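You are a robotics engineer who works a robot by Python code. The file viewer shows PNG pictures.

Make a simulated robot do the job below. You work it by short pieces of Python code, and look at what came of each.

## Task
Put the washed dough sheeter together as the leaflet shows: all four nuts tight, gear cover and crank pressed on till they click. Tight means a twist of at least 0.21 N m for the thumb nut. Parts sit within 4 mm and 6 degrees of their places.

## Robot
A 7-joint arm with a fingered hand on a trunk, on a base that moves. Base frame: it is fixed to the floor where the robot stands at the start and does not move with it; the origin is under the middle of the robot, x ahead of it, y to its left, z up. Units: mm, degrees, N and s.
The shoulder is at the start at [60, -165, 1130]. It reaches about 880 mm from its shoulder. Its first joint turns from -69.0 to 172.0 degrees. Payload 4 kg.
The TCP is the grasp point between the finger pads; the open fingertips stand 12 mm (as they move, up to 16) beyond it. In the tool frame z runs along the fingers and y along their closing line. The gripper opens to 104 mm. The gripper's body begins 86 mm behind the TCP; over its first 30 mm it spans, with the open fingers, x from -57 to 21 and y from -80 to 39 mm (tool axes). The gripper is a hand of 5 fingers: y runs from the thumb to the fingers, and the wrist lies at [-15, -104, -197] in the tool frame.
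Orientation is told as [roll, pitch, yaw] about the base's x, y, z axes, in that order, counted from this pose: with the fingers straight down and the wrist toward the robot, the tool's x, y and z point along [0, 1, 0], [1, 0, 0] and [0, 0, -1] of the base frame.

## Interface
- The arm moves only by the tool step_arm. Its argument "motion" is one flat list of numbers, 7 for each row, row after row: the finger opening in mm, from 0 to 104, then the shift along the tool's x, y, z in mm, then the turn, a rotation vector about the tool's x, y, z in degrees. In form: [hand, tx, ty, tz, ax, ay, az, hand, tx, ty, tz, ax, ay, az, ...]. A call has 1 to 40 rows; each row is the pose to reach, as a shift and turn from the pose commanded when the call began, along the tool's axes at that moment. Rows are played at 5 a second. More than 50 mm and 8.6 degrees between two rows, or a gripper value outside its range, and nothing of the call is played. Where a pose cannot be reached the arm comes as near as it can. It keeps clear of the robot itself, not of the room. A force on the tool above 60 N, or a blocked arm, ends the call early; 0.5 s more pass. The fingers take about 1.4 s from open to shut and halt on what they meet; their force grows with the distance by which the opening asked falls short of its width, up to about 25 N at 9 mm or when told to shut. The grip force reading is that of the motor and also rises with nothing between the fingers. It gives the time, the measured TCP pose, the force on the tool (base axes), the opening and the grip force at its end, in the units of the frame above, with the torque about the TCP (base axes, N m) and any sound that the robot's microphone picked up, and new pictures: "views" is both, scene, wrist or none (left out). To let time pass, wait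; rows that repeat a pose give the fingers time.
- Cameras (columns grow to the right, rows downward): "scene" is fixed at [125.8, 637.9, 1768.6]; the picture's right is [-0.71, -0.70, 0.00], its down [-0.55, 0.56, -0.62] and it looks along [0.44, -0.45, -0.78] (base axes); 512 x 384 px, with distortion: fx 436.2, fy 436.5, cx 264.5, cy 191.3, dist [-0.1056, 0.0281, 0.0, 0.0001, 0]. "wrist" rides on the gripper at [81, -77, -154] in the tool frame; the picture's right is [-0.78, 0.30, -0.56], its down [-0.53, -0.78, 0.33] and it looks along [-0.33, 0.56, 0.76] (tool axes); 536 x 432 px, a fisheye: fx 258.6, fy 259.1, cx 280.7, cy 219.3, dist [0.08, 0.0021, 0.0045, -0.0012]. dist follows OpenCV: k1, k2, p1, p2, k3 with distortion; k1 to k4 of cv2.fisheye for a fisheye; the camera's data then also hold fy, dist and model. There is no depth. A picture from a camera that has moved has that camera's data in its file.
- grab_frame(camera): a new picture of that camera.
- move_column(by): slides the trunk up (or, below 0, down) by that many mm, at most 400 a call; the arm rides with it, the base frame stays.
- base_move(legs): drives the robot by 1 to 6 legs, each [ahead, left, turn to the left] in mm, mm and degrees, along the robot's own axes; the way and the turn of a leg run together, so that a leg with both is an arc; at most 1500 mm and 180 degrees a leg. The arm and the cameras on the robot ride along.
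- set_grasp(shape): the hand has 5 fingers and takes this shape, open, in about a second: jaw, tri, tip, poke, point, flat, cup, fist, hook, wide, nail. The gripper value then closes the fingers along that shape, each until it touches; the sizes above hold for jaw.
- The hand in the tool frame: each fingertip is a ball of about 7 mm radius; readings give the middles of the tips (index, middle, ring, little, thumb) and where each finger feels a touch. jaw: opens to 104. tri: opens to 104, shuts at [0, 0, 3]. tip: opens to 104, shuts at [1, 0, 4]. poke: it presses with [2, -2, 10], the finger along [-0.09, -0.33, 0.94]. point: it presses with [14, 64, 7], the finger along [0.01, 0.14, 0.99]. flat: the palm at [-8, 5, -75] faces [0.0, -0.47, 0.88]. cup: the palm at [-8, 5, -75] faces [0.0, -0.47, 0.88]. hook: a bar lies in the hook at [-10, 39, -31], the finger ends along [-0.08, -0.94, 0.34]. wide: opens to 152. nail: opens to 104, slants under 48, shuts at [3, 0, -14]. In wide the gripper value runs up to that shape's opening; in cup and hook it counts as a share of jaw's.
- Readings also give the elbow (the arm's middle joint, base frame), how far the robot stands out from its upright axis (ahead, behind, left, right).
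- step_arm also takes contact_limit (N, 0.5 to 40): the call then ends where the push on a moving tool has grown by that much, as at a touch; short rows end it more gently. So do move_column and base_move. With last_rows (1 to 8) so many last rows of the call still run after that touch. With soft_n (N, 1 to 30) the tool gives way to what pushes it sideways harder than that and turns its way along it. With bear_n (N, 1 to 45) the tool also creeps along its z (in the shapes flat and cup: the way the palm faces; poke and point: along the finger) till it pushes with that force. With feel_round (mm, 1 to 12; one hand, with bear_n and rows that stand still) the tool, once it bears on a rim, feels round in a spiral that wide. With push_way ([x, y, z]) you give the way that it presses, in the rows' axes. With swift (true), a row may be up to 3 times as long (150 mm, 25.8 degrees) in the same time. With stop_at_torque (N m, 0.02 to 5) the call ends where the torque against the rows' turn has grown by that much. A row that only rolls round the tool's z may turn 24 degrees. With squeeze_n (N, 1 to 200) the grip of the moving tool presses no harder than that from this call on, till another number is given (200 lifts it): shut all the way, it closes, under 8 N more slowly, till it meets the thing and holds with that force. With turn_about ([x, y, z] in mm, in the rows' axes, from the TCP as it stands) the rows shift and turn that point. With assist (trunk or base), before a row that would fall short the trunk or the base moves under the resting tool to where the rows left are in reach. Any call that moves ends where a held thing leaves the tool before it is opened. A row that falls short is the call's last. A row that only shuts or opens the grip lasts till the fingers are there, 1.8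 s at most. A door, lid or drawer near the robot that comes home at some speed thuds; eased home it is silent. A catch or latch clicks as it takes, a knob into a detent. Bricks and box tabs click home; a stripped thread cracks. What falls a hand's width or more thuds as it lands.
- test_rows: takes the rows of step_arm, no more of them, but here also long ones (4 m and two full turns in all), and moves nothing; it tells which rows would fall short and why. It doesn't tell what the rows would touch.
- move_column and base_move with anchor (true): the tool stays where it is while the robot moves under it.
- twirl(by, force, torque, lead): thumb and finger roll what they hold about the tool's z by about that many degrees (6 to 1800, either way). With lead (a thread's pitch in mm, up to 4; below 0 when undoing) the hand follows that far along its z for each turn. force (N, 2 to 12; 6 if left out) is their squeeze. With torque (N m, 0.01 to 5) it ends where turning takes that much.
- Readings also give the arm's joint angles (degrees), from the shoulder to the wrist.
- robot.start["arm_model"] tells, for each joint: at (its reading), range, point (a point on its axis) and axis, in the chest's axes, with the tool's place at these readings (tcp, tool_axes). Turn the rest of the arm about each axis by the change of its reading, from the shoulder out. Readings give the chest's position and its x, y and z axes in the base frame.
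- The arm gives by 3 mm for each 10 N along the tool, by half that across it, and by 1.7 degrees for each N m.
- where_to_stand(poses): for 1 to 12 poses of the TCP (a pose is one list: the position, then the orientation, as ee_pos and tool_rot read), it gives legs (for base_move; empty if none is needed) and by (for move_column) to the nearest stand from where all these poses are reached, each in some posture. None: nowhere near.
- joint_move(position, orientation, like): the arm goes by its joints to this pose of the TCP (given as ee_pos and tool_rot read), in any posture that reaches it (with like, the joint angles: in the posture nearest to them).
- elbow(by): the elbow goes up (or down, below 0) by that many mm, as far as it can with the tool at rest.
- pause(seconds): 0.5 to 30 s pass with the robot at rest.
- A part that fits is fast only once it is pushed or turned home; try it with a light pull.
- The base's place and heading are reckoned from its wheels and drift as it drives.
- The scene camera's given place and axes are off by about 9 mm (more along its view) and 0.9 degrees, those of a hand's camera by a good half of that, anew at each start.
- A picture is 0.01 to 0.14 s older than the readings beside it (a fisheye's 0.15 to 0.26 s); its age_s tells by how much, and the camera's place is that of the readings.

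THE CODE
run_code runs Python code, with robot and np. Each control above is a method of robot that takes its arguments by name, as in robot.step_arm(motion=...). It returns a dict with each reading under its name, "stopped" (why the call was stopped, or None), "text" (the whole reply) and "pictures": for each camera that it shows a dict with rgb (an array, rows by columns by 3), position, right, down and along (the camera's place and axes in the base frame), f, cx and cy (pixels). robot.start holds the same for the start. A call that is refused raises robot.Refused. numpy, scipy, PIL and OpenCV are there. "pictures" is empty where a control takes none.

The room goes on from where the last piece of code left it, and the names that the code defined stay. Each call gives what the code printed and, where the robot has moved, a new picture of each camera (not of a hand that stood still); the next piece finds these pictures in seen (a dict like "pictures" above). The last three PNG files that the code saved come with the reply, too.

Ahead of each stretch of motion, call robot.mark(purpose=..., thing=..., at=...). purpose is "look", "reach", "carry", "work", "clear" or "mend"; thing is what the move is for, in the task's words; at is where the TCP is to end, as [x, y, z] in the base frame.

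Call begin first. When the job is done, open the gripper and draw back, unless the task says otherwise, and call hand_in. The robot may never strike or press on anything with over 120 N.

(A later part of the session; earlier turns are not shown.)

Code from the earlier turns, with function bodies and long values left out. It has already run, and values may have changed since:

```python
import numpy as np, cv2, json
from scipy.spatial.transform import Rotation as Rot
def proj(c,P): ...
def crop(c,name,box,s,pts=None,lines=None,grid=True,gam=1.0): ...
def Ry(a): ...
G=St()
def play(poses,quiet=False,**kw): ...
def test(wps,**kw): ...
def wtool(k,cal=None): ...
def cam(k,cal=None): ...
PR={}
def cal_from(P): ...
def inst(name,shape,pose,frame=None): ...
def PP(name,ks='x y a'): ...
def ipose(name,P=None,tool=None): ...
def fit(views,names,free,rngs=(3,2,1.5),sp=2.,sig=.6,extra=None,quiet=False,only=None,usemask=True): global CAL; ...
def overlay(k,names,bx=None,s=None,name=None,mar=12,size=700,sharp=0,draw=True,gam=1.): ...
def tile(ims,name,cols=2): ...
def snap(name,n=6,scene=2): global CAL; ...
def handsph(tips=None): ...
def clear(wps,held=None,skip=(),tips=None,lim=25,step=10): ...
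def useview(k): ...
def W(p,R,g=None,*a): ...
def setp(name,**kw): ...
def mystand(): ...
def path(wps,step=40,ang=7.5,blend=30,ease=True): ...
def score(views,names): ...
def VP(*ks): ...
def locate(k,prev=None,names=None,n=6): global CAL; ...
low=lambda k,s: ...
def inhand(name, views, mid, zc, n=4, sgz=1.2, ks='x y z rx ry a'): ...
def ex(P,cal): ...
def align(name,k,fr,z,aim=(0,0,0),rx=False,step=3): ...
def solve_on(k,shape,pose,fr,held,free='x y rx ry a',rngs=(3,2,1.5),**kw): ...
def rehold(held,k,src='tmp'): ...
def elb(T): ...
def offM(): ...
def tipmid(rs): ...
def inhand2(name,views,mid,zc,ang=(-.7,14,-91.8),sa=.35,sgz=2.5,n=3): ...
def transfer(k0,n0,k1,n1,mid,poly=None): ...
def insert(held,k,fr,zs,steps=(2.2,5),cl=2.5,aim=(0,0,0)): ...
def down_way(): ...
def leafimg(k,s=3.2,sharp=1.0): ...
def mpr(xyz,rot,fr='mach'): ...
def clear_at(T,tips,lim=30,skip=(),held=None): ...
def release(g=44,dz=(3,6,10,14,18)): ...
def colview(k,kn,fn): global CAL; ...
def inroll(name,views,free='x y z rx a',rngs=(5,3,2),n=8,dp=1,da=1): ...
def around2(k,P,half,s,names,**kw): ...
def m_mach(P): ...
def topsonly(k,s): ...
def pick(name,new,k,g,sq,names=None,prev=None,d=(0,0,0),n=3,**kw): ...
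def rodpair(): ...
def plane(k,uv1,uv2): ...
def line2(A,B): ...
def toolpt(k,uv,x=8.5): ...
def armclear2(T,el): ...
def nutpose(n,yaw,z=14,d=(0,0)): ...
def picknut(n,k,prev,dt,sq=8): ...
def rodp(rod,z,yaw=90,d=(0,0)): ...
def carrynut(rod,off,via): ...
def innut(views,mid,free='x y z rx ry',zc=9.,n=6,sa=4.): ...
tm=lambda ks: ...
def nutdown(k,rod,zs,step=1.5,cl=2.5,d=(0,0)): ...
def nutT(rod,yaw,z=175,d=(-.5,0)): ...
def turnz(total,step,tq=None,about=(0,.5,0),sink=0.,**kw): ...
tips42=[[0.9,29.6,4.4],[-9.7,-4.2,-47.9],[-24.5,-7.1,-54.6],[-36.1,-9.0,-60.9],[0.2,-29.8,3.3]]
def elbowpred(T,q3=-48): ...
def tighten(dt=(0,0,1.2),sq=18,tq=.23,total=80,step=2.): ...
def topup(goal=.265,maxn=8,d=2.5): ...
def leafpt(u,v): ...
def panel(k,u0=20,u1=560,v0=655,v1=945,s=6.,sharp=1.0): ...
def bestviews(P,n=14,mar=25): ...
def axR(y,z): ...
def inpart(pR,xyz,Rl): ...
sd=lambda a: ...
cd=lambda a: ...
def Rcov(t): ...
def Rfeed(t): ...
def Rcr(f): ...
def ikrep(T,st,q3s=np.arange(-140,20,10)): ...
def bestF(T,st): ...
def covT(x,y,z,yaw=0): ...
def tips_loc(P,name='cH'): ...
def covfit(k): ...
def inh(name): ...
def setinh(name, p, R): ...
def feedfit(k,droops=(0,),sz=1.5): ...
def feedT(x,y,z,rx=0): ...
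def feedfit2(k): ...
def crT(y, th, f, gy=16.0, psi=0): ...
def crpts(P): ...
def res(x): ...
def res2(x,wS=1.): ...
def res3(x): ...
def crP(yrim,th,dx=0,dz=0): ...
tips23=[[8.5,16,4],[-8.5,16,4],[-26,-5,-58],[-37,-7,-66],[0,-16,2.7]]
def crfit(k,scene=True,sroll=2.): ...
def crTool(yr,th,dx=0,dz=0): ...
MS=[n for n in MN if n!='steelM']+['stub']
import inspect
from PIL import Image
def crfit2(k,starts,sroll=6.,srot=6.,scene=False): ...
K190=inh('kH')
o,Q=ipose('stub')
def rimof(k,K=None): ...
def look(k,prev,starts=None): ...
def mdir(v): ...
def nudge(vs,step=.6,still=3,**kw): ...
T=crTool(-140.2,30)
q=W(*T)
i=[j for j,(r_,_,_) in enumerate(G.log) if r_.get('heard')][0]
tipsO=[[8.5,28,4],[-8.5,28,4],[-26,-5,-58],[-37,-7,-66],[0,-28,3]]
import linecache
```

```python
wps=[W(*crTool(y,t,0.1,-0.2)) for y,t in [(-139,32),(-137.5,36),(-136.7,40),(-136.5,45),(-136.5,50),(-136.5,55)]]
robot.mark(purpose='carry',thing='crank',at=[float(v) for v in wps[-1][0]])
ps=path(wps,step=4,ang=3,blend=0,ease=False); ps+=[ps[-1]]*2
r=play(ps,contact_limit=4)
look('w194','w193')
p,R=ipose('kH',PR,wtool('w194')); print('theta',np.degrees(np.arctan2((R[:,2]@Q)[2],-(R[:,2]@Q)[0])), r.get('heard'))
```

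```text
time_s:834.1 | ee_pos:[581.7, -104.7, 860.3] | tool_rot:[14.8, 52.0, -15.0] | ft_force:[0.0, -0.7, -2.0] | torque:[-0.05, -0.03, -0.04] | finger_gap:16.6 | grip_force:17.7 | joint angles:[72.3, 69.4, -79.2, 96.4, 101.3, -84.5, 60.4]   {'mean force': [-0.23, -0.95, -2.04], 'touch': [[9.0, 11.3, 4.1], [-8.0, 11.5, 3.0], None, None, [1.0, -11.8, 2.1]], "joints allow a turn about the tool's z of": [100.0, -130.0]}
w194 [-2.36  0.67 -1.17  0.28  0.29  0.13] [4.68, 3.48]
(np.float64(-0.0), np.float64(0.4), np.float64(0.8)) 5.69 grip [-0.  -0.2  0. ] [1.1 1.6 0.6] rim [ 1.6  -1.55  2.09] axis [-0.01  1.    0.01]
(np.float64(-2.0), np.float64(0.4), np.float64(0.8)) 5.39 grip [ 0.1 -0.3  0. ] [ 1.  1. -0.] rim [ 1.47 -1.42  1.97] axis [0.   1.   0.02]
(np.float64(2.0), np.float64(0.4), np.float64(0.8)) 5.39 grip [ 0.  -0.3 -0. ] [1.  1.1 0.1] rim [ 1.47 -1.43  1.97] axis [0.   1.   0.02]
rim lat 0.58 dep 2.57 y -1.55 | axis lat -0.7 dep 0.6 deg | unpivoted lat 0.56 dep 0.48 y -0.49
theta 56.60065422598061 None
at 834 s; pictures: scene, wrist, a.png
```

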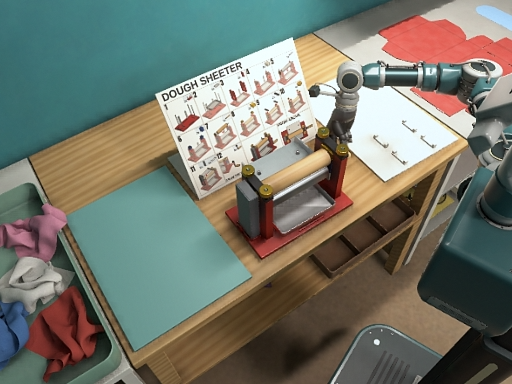

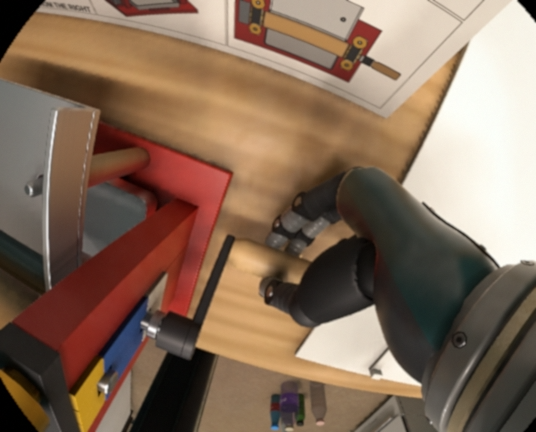

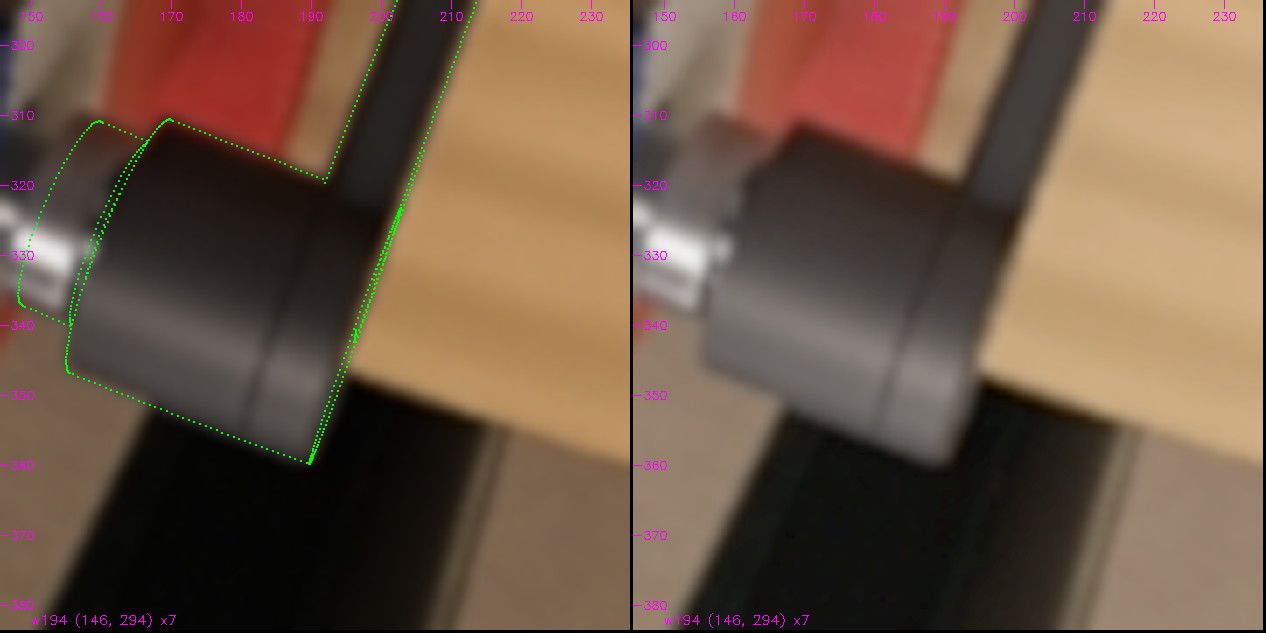

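```python
tp,tR=wtool('w194')
print((tp+np.array(G.last['fingertips'])@tR.T).round(1))
useview('w194')
def Rhub(b,f):
    # hand leaning back b (about machine y) and outward f; x along machine +y
    R=axR((1,0,0),(0,sd(f),-cd(f)))
    return Ry(b)@R
def hubT(b,f,y=-151.,dep=3.0,dx=0,dz=0):
    p,R=mpr((PR['stub.x']+dx,y,PR['stub.z']+dz),(0,0,0)); Rt=R@Rhub(b,f)
    return p-Rt@[0,0,dep],Rt
print((Q.T@tR).round(2)); print(Rhub(53,16).round(2))
tipsH=[[8,17,4],[-8,17,4],[-26,-5,-62],[-37,-7,-68],[0,-17,3]]
tipsO=[[8.5,28,4],[-8.5,28,4],[-26,-5,-62],[-37,-7,-68],[0,-28,3]]
for b in (10,20,30,45,55):
    for f in (5,15):
        T=hubT(b,f); print(b,f,bestF(T,mystand()) if False else '',end=' '); clear_at(T,tipsO,lim=25,skip=('kH',))
```

```text
[[ 593.6  -98.3  845.8]
 [ 586.9 -113.2  842.9]
 [ 614.2 -156.7  897.2]
 [ 610.  -169.1  900.3]
 [ 571.1 -101.8  870.8]]
offset [-2.45  0.44 -1.4 ] [ 0.32  0.43 -0.05]
[[ 0.27  0.61 -0.75]
 [ 0.95 -0.04  0.31]
 [ 0.16 -0.79 -0.59]]
[[ 0.22  0.6  -0.77]
 [ 0.96  0.    0.28]
 [ 0.17 -0.8  -0.58]]
10 5  clearance {'frR/fing': (15.5, '6/6'), 'frR/thumb': (23.5, '1/6'), 'whR/fing': (13.1, '6/6'), 'whR/thumb': (20.3, '6/6'), 'steelM/fing': (16.0, '6/6'), 'steelM/thumb': (12.0, '6/6'), 'blR/fing': (13.1, '1/6'), 'blR/thumb': (19.8, '2/6'), 'woodM/fing': (20.9, '1/6'), 'woodM/thumb': (22.3, '2/6'), 'yeR/fing': (13.2, '1/6'), 'yeR/thumb': (19.8, '1/6'), 'rBR/fing': (19.4, '6/6'), 'rBR/palm': (22.4, '6/6'), 'barR/fing': (12.6, '6/6'), 'barR/thumb': (21.0, '6/6'), 'barR/palm': (19.8, '6/6'), 'nBR/fing': (8.8, '6/6'), 'nBR/palm': (11.8, '6/6'), 'nFR/thumb': (19.4, '1/6')}
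10 15  clearance {'frR/fing': (15.7, '1/6'), 'frR/thumb': (23.5, '1/6'), 'whR/fing': (13.3, '6/6'), 'whR/thumb': (20.3, '6/6'), 'steelM/fing': (16.1, '6/6'), 'steelM/thumb': (12.0, '6/6'), 'blR/fing': (13.3, '2/6'), 'blR/thumb': (19.8, '2/6'), 'woodM/fing': (21.1, '1/6'), 'woodM/thumb': (22.3, '2/6'), 'yeR/fing': (13.3, '1/6'), 'yeR/thumb': (19.8, '1/6'), 'rBR/fing': (21.0, '1/6'), 'barR/fing': (18.0, '1/6'), 'barR/thumb': (23.1, '1/6'), 'nBR/fing': (19.4, '1/6'), 'nFR/thumb': (24.0, '1/6')}
20 5  clearance {'frR/fing': (15.5, '6/6'), 'frR/thumb': (23.5, '1/6'), 'frR/palm': (22.9, '6/6'), 'whR/fing': (12.6, '6/6'), 'whR/thumb': (21.4, '6/6'), 'steelM/fing': (14.7, '5/6'), 'steelM/thumb': (12.5, '6/6'), 'blR/fing': (12.6, '1/6'), 'blR/thumb': (19.5, '3/6'), 'woodM/fing': (20.4, '1/6'), 'woodM/thumb': (20.0, '6/6'), 'yeR/fing': (13.7, '1/6'), 'yeR/thumb': (19.5, '1/6'), 'rBR/fing': (20.7, '1/6'), 'rBR/palm': (24.4, '6/6'), 'barR/fing': (12.8, '6/6'), 'barR/thumb': (21.1, '6/6'), 'barR/palm': (17.1, '6/6'), 'nBR/fing': (13.5, '5/6'), 'nBR/palm': (14.0, '6/6'), 'nFR/thumb': (20.9, '1/6')}
20 15  clearance {'frR/fing': (15.7, '1/6'), 'frR/thumb': (23.5, '1/6'), 'whR/fing': (12.9, '6/6'), 'whR/thumb': (21.4, '6/6'), 'steelM/fing': (15.3, '5/6'), 'steelM/thumb': (12.5, '6/6'), 'blR/fing': (12.9, '1/6'), 'blR/thumb': (19.5, '3/6'), 'woodM/fing': (20.6, '1/6'), 'woodM/thumb': (21.6, '2/6'), 'yeR/fing': (13.6, '1/6'), 'yeR/thumb': (19.5, '1/6'), 'rBR/fing': (21.2, '1/6'), 'barR/fing': (19.7, '1/6'), 'barR/thumb': (22.5, '1/6'), 'nBR/fing': (23.6, '1/6'), 'nFR/thumb': (24.2, '1/6')}
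30 5  clearance {'frR/fing': (15.7, '1/6'), 'frR/thumb': (23.4, '1/6'), 'frR/palm': (23.3, '6/6'), 'whR/fing': (12.0, '5/6'), 'whR/thumb': (23.0, '6/6'), 'steelM/fing': (12.8, '5/6'), 'steelM/thumb': (13.0, '6/6'), 'blR/fing': (12.0, '1/6'), 'blR/thumb': (19.3, '3/6'), 'woodM/fing': (19.8, '1/6'), 'woodM/thumb': (17.0, '6/6'), 'yeR/fing': (15.0, '1/6'), 'yeR/thumb': (19.3, '1/6'), 'rBR/fing': (20.8, '1/6'), 'barR/fing': (16.7, '1/6'), 'barR/thumb': (21.1, '1/6'), 'barR/palm': (20.4, '6/6'), 'nBR/fing': (19.2, '1/6'), 'nBR/thumb': (20.8, '6/6'), 'nBR/palm': (18.7, '6/6'), 'nFR/thumb': (22.4, '1/6')}
30 15  clearance {'frR/fing': (15.8, '1/6'), 'frR/thumb': (23.4, '1/6'), 'whR/fing': (12.3, '5/6'), 'whR/thumb': (23.0, '6/6'), 'steelM/fing': (13.4, '5/6'), 'steelM/thumb': (13.0, '6/6'), 'blR/fing': (12.3, '1/6'), 'blR/thumb': (19.3, '3/6'), 'woodM/fing': (20.1, '1/6'), 'woodM/thumb': (20.4, '3/6'), 'yeR/fing': (14.6, '1/6'), 'yeR/thumb': (19.3, '1/6'), 'rBR/fing': (21.7, '1/6'), 'barR/fing': (22.3, '1/6'), 'barR/thumb': (21.3, '1/6'), 'nFR/thumb': (24.9, '1/6')}
45 5  clearance {'frR/fing': (15.7, '1/6'), 'frR/thumb': (23.4, '2/6'), 'whR/fing': (11.4, '5/6'), 'steelM/fing': (8.7, '4/6'), 'steelM/thumb': (13.8, '6/6'), 'blR/fing': (11.4, '1/6'), 'blR/thumb': (19.1, '4/6'), 'woodM/fing': (18.9, '1/6'), 'woodM/thumb': (15.9, '5/6'), 'yeR/fing': (17.3, '1/6'), 'yeR/thumb': (19.1, '2/6'), 'rBR/fing': (20.9, '1/6'), 'barR/fing': (21.0, '1/6'), 'barR/thumb': (20.8, '1/6'), 'nBR/thumb': (17.2, '6/6'), 'nFR/thumb': (24.8, '1/6')}
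45 15  clearance {'frR/fing': (15.8, '1/6'), 'frR/thumb': (23.4, '2/6'), 'whR/fing': (11.5, '5/6'), 'steelM/fing': (9.8, '4/6'), 'steelM/thumb': (13.8, '6/6'), 'blR/fing': (11.5, '1/6'), 'blR/thumb': (19.1, '4/6'), 'woodM/fing': (19.2, '1/6'), 'woodM/thumb': (18.0, '4/6'), 'yeR/fing': (17.3, '1/6'), 'yeR/thumb': (19.1, '2/6'), 'rBR/fing': (22.6, '1/6'), 'barR/thumb': (20.8, '1/6')}
55 5  clearance {'frR/fing': (15.7, '1/6'), 'frR/thumb': (23.4, '2/6'), 'whR/fing': (11.4, '4/6'), 'steelM/fing': (5.5, '4/6'), 'steelM/thumb': (14.3, '6/6'), 'blR/fing': (11.4, '1/6'), 'blR/thumb': (19.1, '4/6'), 'woodM/fing': (18.3, '1/6'), 'woodM/thumb': (15.7, '4/6'), 'yeR/fing': (19.2, '1/6'), 'yeR/thumb': (19.1, '2/6'), 'rBR/fing': (21.0, '1/6'), 'barR/thumb': (20.8, '1/6'), 'nBR/thumb': (17.8, '4/6')}
55 15  clearance {'frR/fing': (15.8, '1/6'), 'frR/thumb': (23.4, '2/6'), 'whR/fing': (11.5, '4/6'), 'steelM/fing': (6.5, '4/6'), 'steelM/thumb': (14.3, '6/6'), 'blR/fing': (11.5, '1/6'), 'blR/thumb': (19.1, '4/6'), 'woodM/fing': (18.6, '1/6'), 'woodM/thumb': (16.7, '4/6'), 'yeR/fing': (19.6, '1/6'), 'yeR/thumb': (19.1, '2/6'), 'rBR/fing': (23.2, '1/6'), 'barR/thumb': (20.8, '1/6')}
at 834 s; pictures: none, as the robot has not moved
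```

```python
inst('crankM','crank',[0.36,-158.8,80.9,0,-35,0],'mach')
G.scene=[n for n in G.scene if n!='kH']+['crankM']
def back(T,d): return T[0]-T[1]@[0,0,d],T[1]
p0,R0_=G.p.copy(),G.R.copy()
w1=(p0+R0_@[0,-4,-2],R0_,38,4)
w2=(p0+R0_@[0,-10,-30],R0_,38,14)
w3=W(*back(hubT(32,15),30),38,22)
clear([w1,w2,w3],tips=[[8.5,26,4],[-8.5,26,4],[-26,-5,-62],[-37,-7,-68],[0,-26,3]],lim=14,step=4)
clear([w2,w3],tips=[[8.5,26,4],[-8.5,26,4],[-26,-5,-62],[-37,-7,-68],[0,-26,3]],lim=14,step=4)
for b in (10,15,20,25,30): print(b,bestF(hubT(b,15),mystand())[0])
test([w1,w2,w3,W(*hubT(25,15)),W(*hubT(15,15))])
```

```text
clearance {'crankM/fing': (3.4, '2/11'), 'crankM/thumb': (10.8, '1/11')}
clearance {'crankM/fing': (5.4, '1/10'), 'crankM/thumb': (12.0, '8/10')}
10 6.013951585570737
15 9.454036365550934
20 13.045338548428617
25 16.756221905772847
30 20.560979887684795
every row is in reach
fingertips at the last pose, as now bent (base frame): [[567.0, -47.0, 914.0], [563.0, -63.0, 910.0], [553.0, -96.0, 976.0], [549.0, -109.0, 978.0], [534.0, -50.0, 921.0]]
at 834 s; pictures: scene, wrist
```

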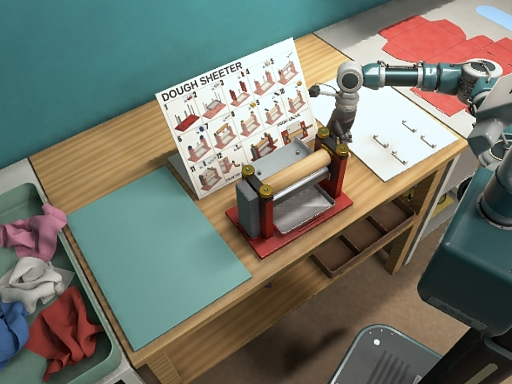

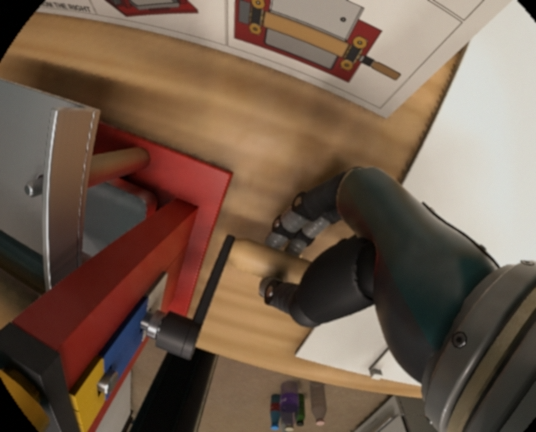

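```python
robot.mark(purpose='reach',thing='crank',at=[float(v) for v in w3[0]])
ps=[(p0+R0_@[0,-0.5,0],R0_,38),(p0+R0_@[0,-3,-1],R0_,38)]
sp,sR,sg=G.p,G.R,G.grip; G.p,G.R,G.grip=ps[-1]
ps+=path([w2,w3],step=22,ang=6,blend=15,ease=True); G.p,G.R,G.grip=sp,sR,sg
ps+=[ps[-1]]
r=play(ps); print(r.get('heard'))
snap('w195'); G.views['w195']['inst']=[n for n in G.views['w195']['inst'] if n!='steelM']+['stub']
Image.fromarray(np.clip(G.views['w195']['rgb'],0,255).astype('uint8')).resize((1072,864),Image.BICUBIC).save('a.png')
```

```text
time_s:837.4 | ee_pos:[565.3, -64.8, 943.0] | tool_rot:[14.9, 31.6, -11.7] | ft_force:[0.3, -0.8, 0.0] | torque:[0.01, 0.03, 0.01] | finger_gap:39.3 | grip_force:0.0 | joint angles:[79.9, 73.8, -72.8, 118.4, 90.1, -84.7, 74.2]   {"joints allow a turn about the tool's z of": [140.0, -160.0]}
None
at 837 s; pictures: scene, wrist, a.png
```

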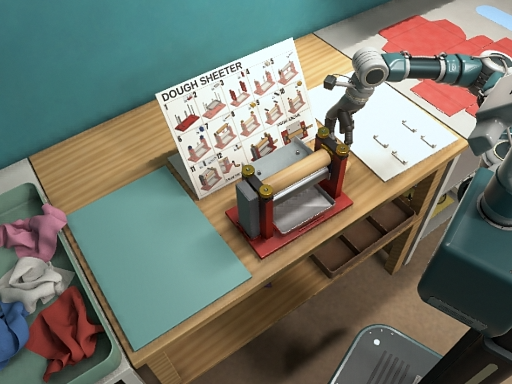

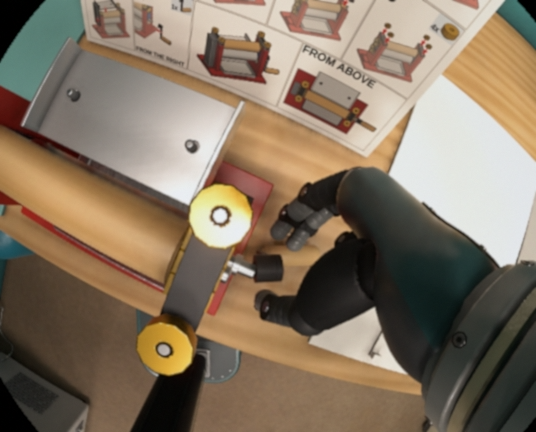

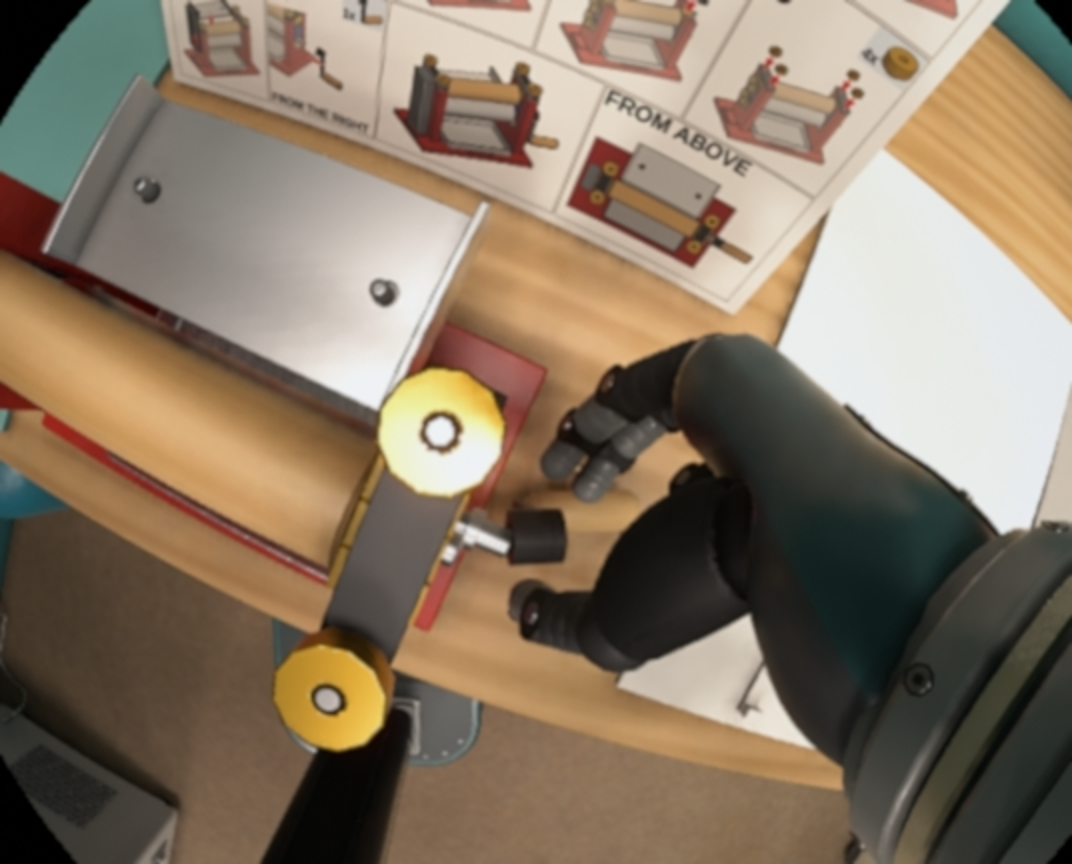

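```python
G.views['w195']['inst']=[n for n in G.views['w195']['inst']]
locate('w195','w194',[n for n in MS],3)
snap('w196'); G.views['w196']['inst']=[n for n in G.views['w196']['inst'] if n!='steelM']+['stub']; PR.update(zip(VP('w196'),[PR[a] for a in VP('w195')])); CAL=cal_from(PR)
tile([overlay('w195',['stub'],bx=(215,225,335,305),s=9,draw=False,gam=.6),overlay('w196',['stub'],bx=(215,225,335,305),s=9,draw=True,gam=.6)],'a.png',1)
crop(G.views['w196']['S'],'b.png',(305,110,385,190),10,gam=.7)
```

```text
w195 [-2.52 -0.82 -0.83  0.17  0.34  0.2 ] [5.5, 4.89, 4.37]
at 837 s; pictures: a.png, b.png
```

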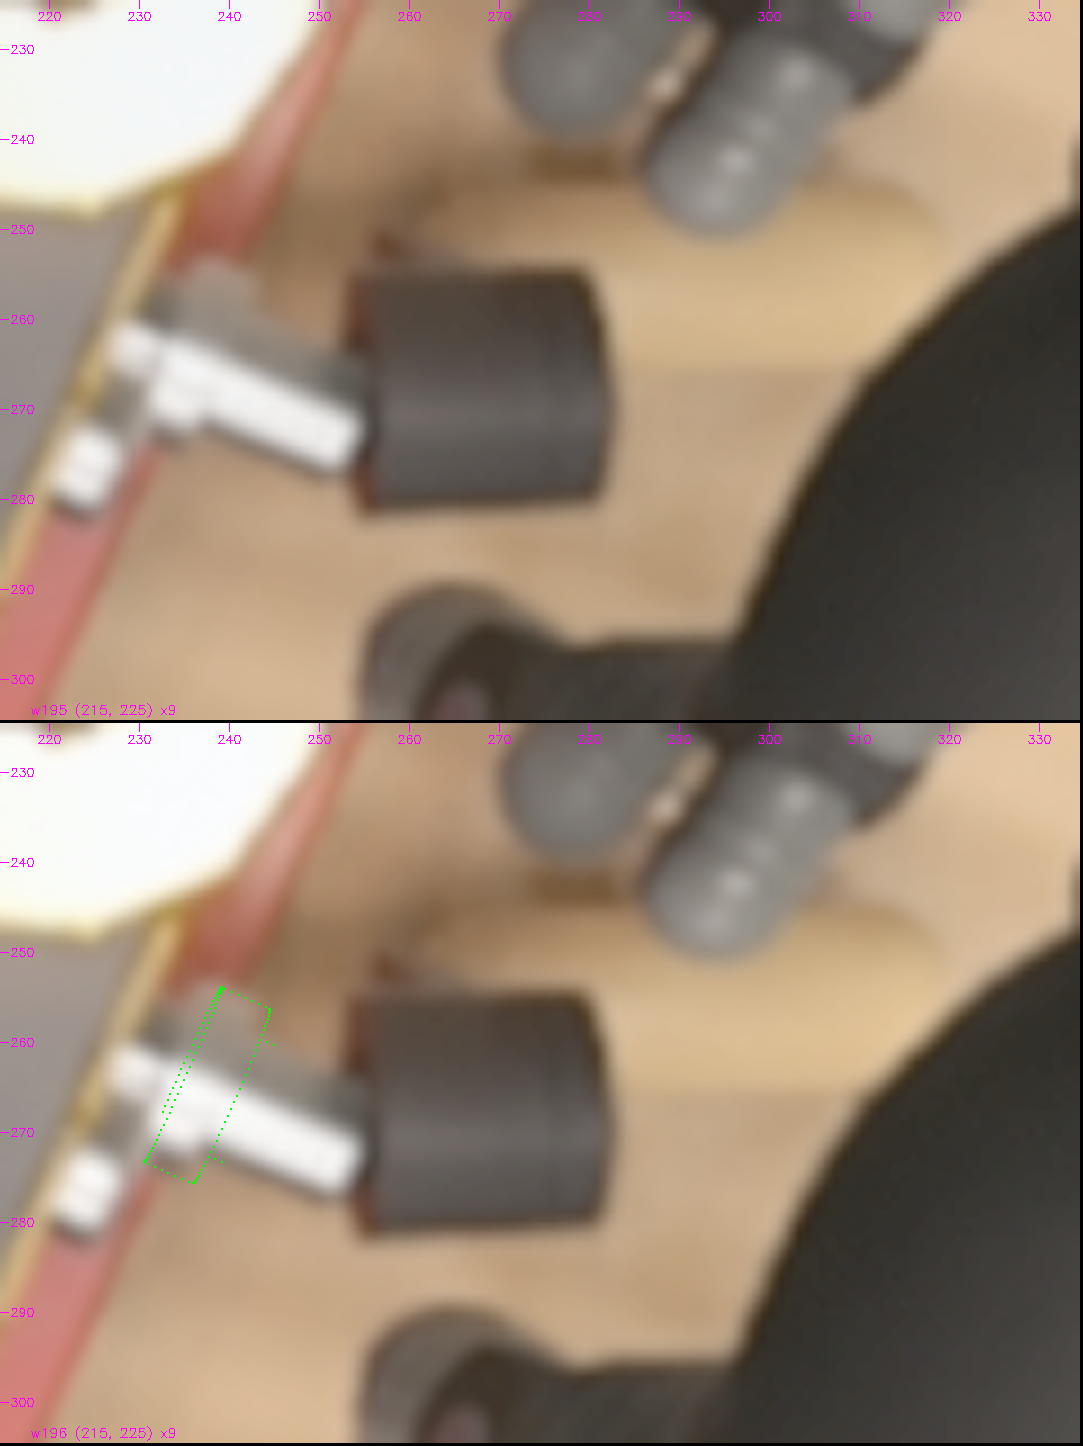

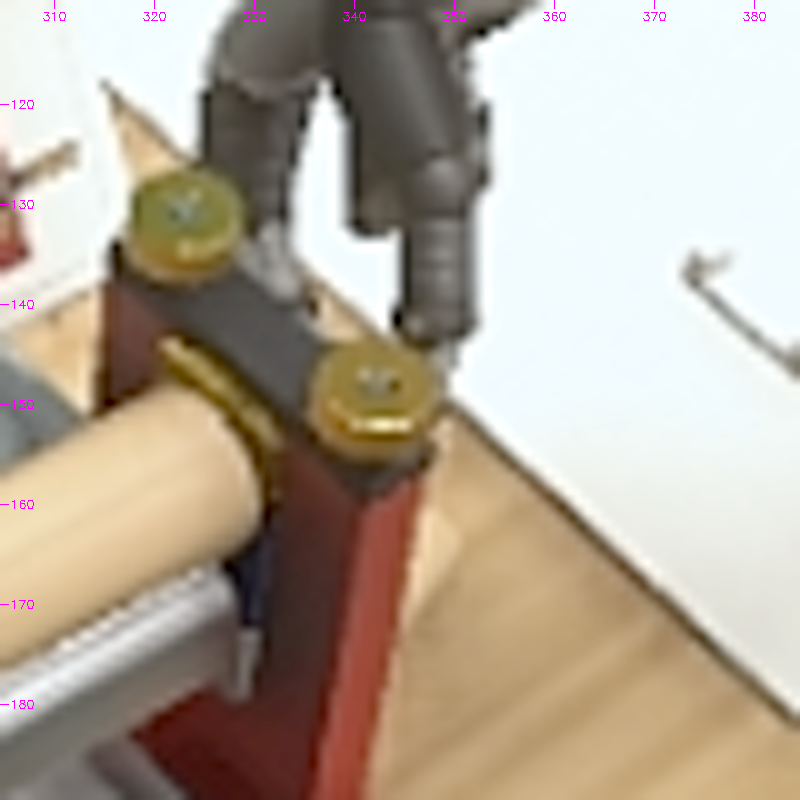

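```python
ks=PP('crankM','x y z rx ry a')
print((cam('w195')['position']-ipose('mach')[0])@ipose('mach')[1])
def exT(P,cal):
    p,R=ipose('crankM',P); pm,Rm=ipose('mach',P)
    z=[((p+R@[0,y,-P['KL']]-pm)@Rm)[2]-P['Kgr']+6 for y in(-14,-P['Kgl']+4)]
    return [min(z)/.5,(z[0]-z[1])/SZ]
res=[]
for SZ in (1.,):
  for yaw in (20,26):
    for ry in (-8,0,8):
        setp('crankM',x=6.,y=-171.,z=75.,rx=0.,ry=float(ry),a=float(yaw))
        fit(['w195','w196'],['crankM'],ks,rngs=(6,4,3,2,1.5),extra=exT,sp=1.,quiet=True); s=score(['w196'],['crankM'])
        res.append((s,[PR[a] for a in ks])); print(round(float(s),2),np.round(res[-1][1],1))
PR.update(zip(ks,max(res,key=lambda a:a[0])[1]))
tile([overlay('w196',['stub','crankM'],bx=(215,225,335,305),s=9,draw=True,gam=.6),overlay('S:w196',['stub','crankM'],bx=(305,120,385,190),s=10,gam=.7)],'a.png',1)
```

```text
[  42.91 -121.96  295.1 ]
2.56 [   5.7 -171.6   74.7   -0.9   -5.7   23.1]
2.7 [   6.  -171.7   74.9   -1.3   -0.5   24.2]
3.19 [   4.3 -171.2   74.6    0.4   10.    17.6]
2.62 [   5.9 -171.3   75.3    0.4   -5.4   23.1]
2.7 [   6.  -171.7   74.9   -1.4   -0.5   24.2]
2.69 [   7.8 -171.8   74.1   -0.4    9.5   30. ]
at 837 s; pictures: a.png
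```

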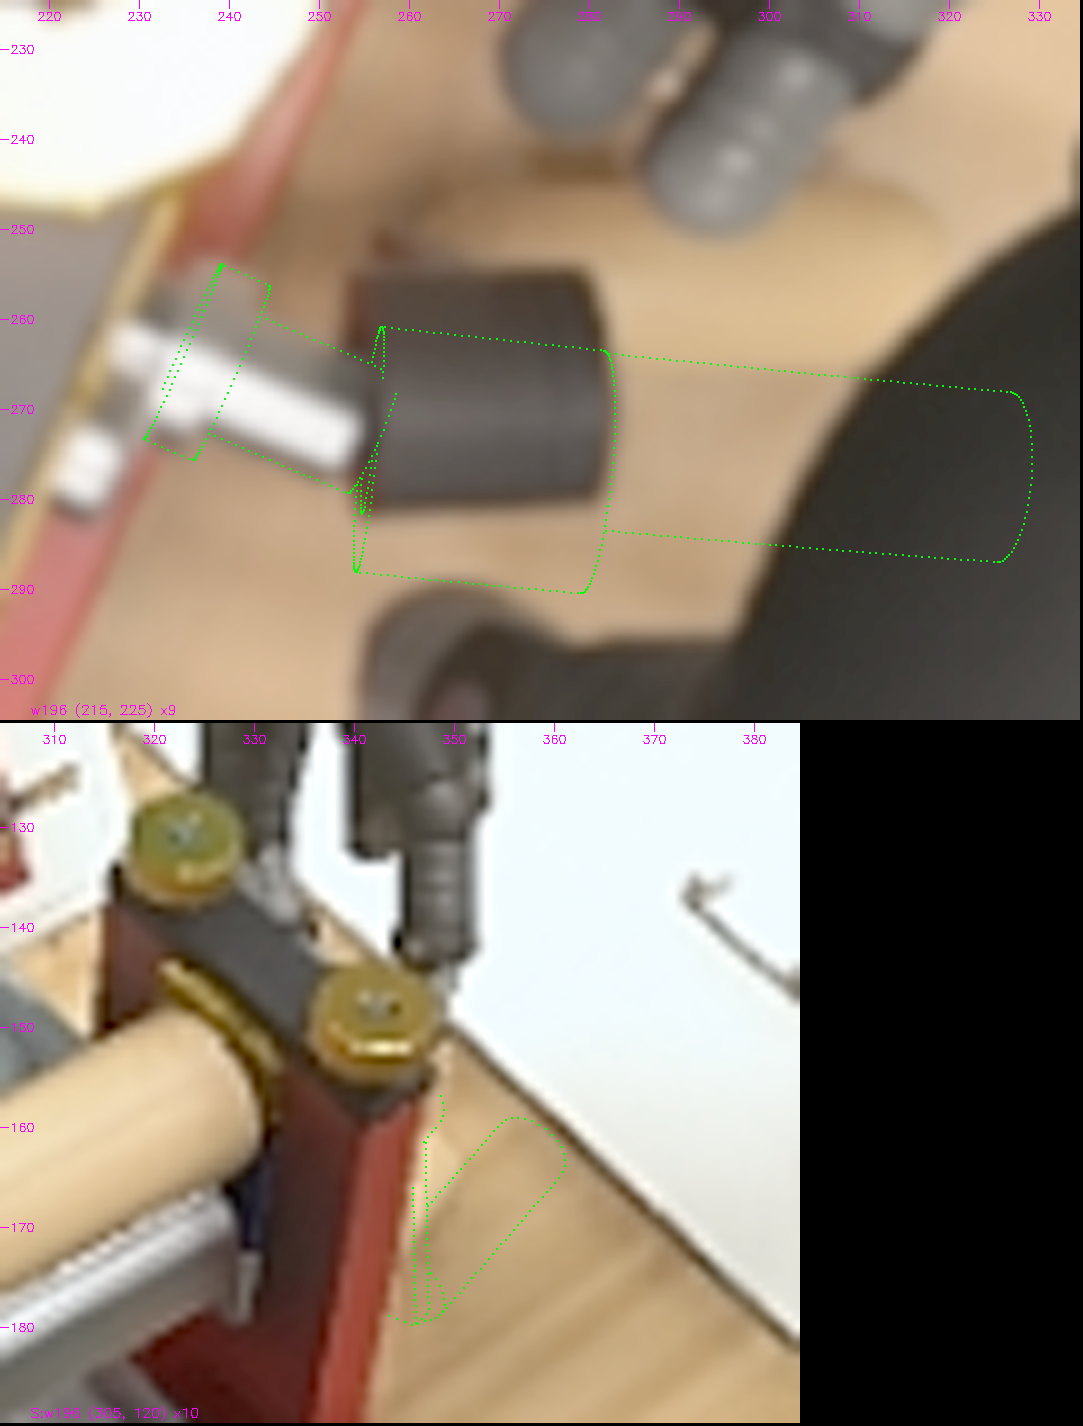

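```python
from scipy.optimize import least_squares
c=cam('w196')
def f(x):
    P=dict(PR); P.update(zip(ks,x)); p,R=ipose('crankM',P)
    q=proj(c,p+np.array([[0,P['Khl'],0],[0,0,0],[0,-P['Kgl'],-P['KL']],[0,-25,-P['KL']]])@R.T)
    return np.r_[q[0]-[254.5,268.3],q[1]-[280,267.5],(q[2]-[317,255])*[.3,1],q[3,1]-255,exT(P,None)]
SZ=1.
s=least_squares(f,[12,-170,75,0,-10,25]); print(s.x.round(1),s.fun.round(1))
PR.update(zip(ks,map(float,s.x)))
SZ=2.
fit(['w195','w196'],['crankM'],ks,rngs=(3,2,1.5),extra=exT,sp=1.); print(score(['w196'],['crankM']),exT(PR,None))
p,R=ipose('crankM'); print('rim',(p+R@[0,PR['Khl'],0]-o)@Q,'axis',R[:,1]@Q,'arm',R[:,2]@Q)
tile([overlay('w196',['stub','crankM'],bx=(215,225,335,305),s=9,draw=True,gam=.6),overlay('S:w196',['stub','crankM'],bx=(305,120,385,190),s=10,gam=.7)],'a.png',1)
```

```text
[  11.7 -167.    76.5    1.4    0.4   23.8] [-0.2 -0.3 -0.4  0.3  2.8 -0.2  0.2 -0.1  1.1]
crankM.x=12.20(0.19) crankM.y=-166.77(0.18) crankM.z=77.96(0.58) crankM.rx=2.84(0.37) crankM.ry=0.94(0.31) crankM.a=24.41(0.63)
{'w195': (272, 0.45), 'w196': (263, 0.42)}
4.017428 [np.float64(-0.31411201966072966), np.float64(1.195987983359771)]
rim [  2.84 -11.95  -1.86] axis [-0.41  0.91  0.05] arm [ 0.04 -0.04  1.  ]
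at 837 s; pictures: a.png
```

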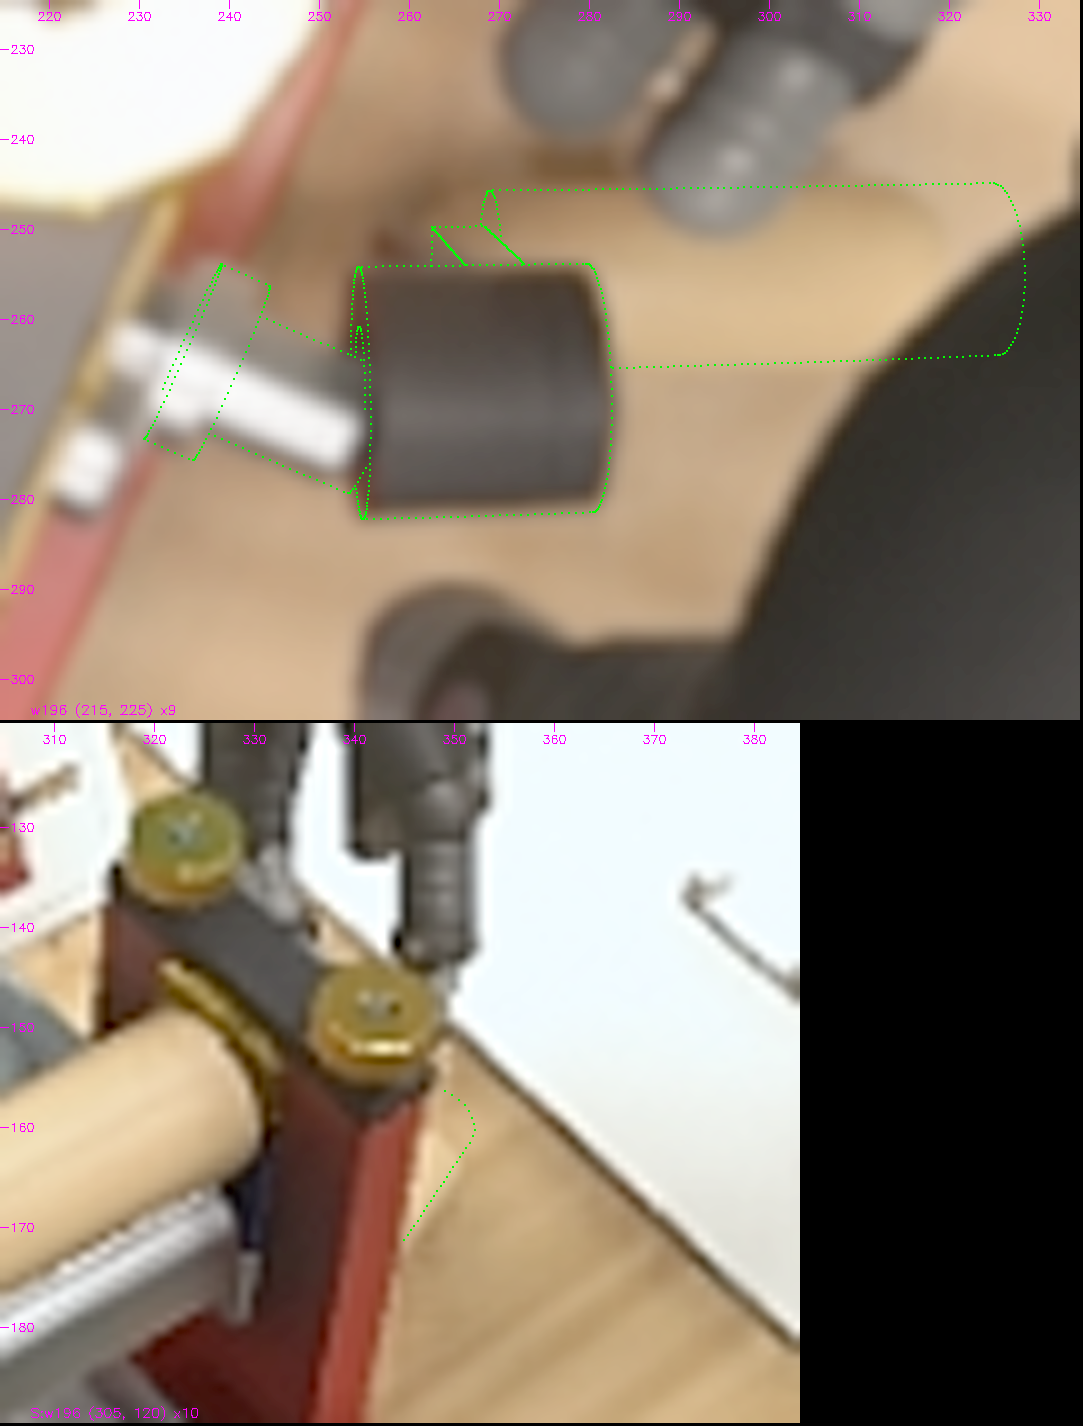

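```python
SZ=50.
res=[]
for rx in (8,10,12):
    setp('crankM',x=12.2,y=-166.5,z=77.+(rx-8)*.8,rx=float(rx),ry=0.,a=24.4)
    PR['crankM.ry']=-0.0
    def f(x):
        P=dict(PR); P.update(zip(ks,x)); p,R=ipose('crankM',P)
        q=proj(c,p+np.array([[0,P['Khl'],0],[0,0,0],[0,-P['Kgl'],-P['KL']],[0,-25,-P['KL']]])@R.T)
        return np.r_[q[0]-[254.5,268.3],q[1]-[280,267.5],(q[2]-[317,255])*[0,1],q[3,1]-255,exT(P,None)[0],x[3]-rx]
    s=least_squares(f,[PR[a] for a in ks]); PR.update(zip(ks,map(float,s.x)))
    fit(['w195','w196'],['crankM'],ks,rngs=(2,2,1.5),extra=exT,sp=1.); res.append((score(['w196'],['crankM']),[PR[a] for a in ks])); print(res[-1][0],exT(PR,None))
PR.update(zip(ks,max(res,key=lambda a:a[0])[1]))
p,R=ipose('crankM'); print('rim',(p+R@[0,PR['Khl'],0]-o)@Q,'axis',R[:,1]@Q,'arm',R[:,2]@Q)
tile([overlay('w196',['stub','crankM'],bx=(215,225,335,305),s=9,draw=True,gam=.6),overlay('S:w196',['stub','crankM'],bx=(305,120,385,190),s=10,gam=.7)],'a.png',1)
```

```text
crankM.x=13.06(0.20) crankM.y=-165.01(0.20) crankM.z=82.30(0.59) crankM.rx=7.24(0.41) crankM.ry=1.72(0.30) crankM.a=24.11(0.61)
{'w195': (292, 0.46), 'w196': (304, 0.48)}
4.1328907 [np.float64(-0.1846894644003676), np.float64(0.12168909416300722)]
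crankM.x=12.96(0.20) crankM.y=-165.06(0.20) crankM.z=82.20(0.59) crankM.rx=7.14(0.41) crankM.ry=1.57(0.30) crankM.a=23.75(0.60)
{'w195': (293, 0.41), 'w196': (307, 0.47)}
4.1368814 [np.float64(-0.20040196774191443), np.float64(0.11998893430721637)]
crankM.x=14.83(0.22) crankM.y=-165.04(0.20) crankM.z=86.70(0.61) crankM.rx=12.11(0.39) crankM.ry=2.71(0.27) crankM.a=24.34(0.51)
{'w195': (277, 0.6), 'w196': (287, 0.58)}
3.4012115 [np.float64(0.29582327316763823), np.float64(0.20241844592169628)]
rim [  3.94 -10.24   4.01] axis [-0.4   0.91  0.12] arm [ 0.07 -0.1   0.99]
at 837 s; pictures: a.png
```

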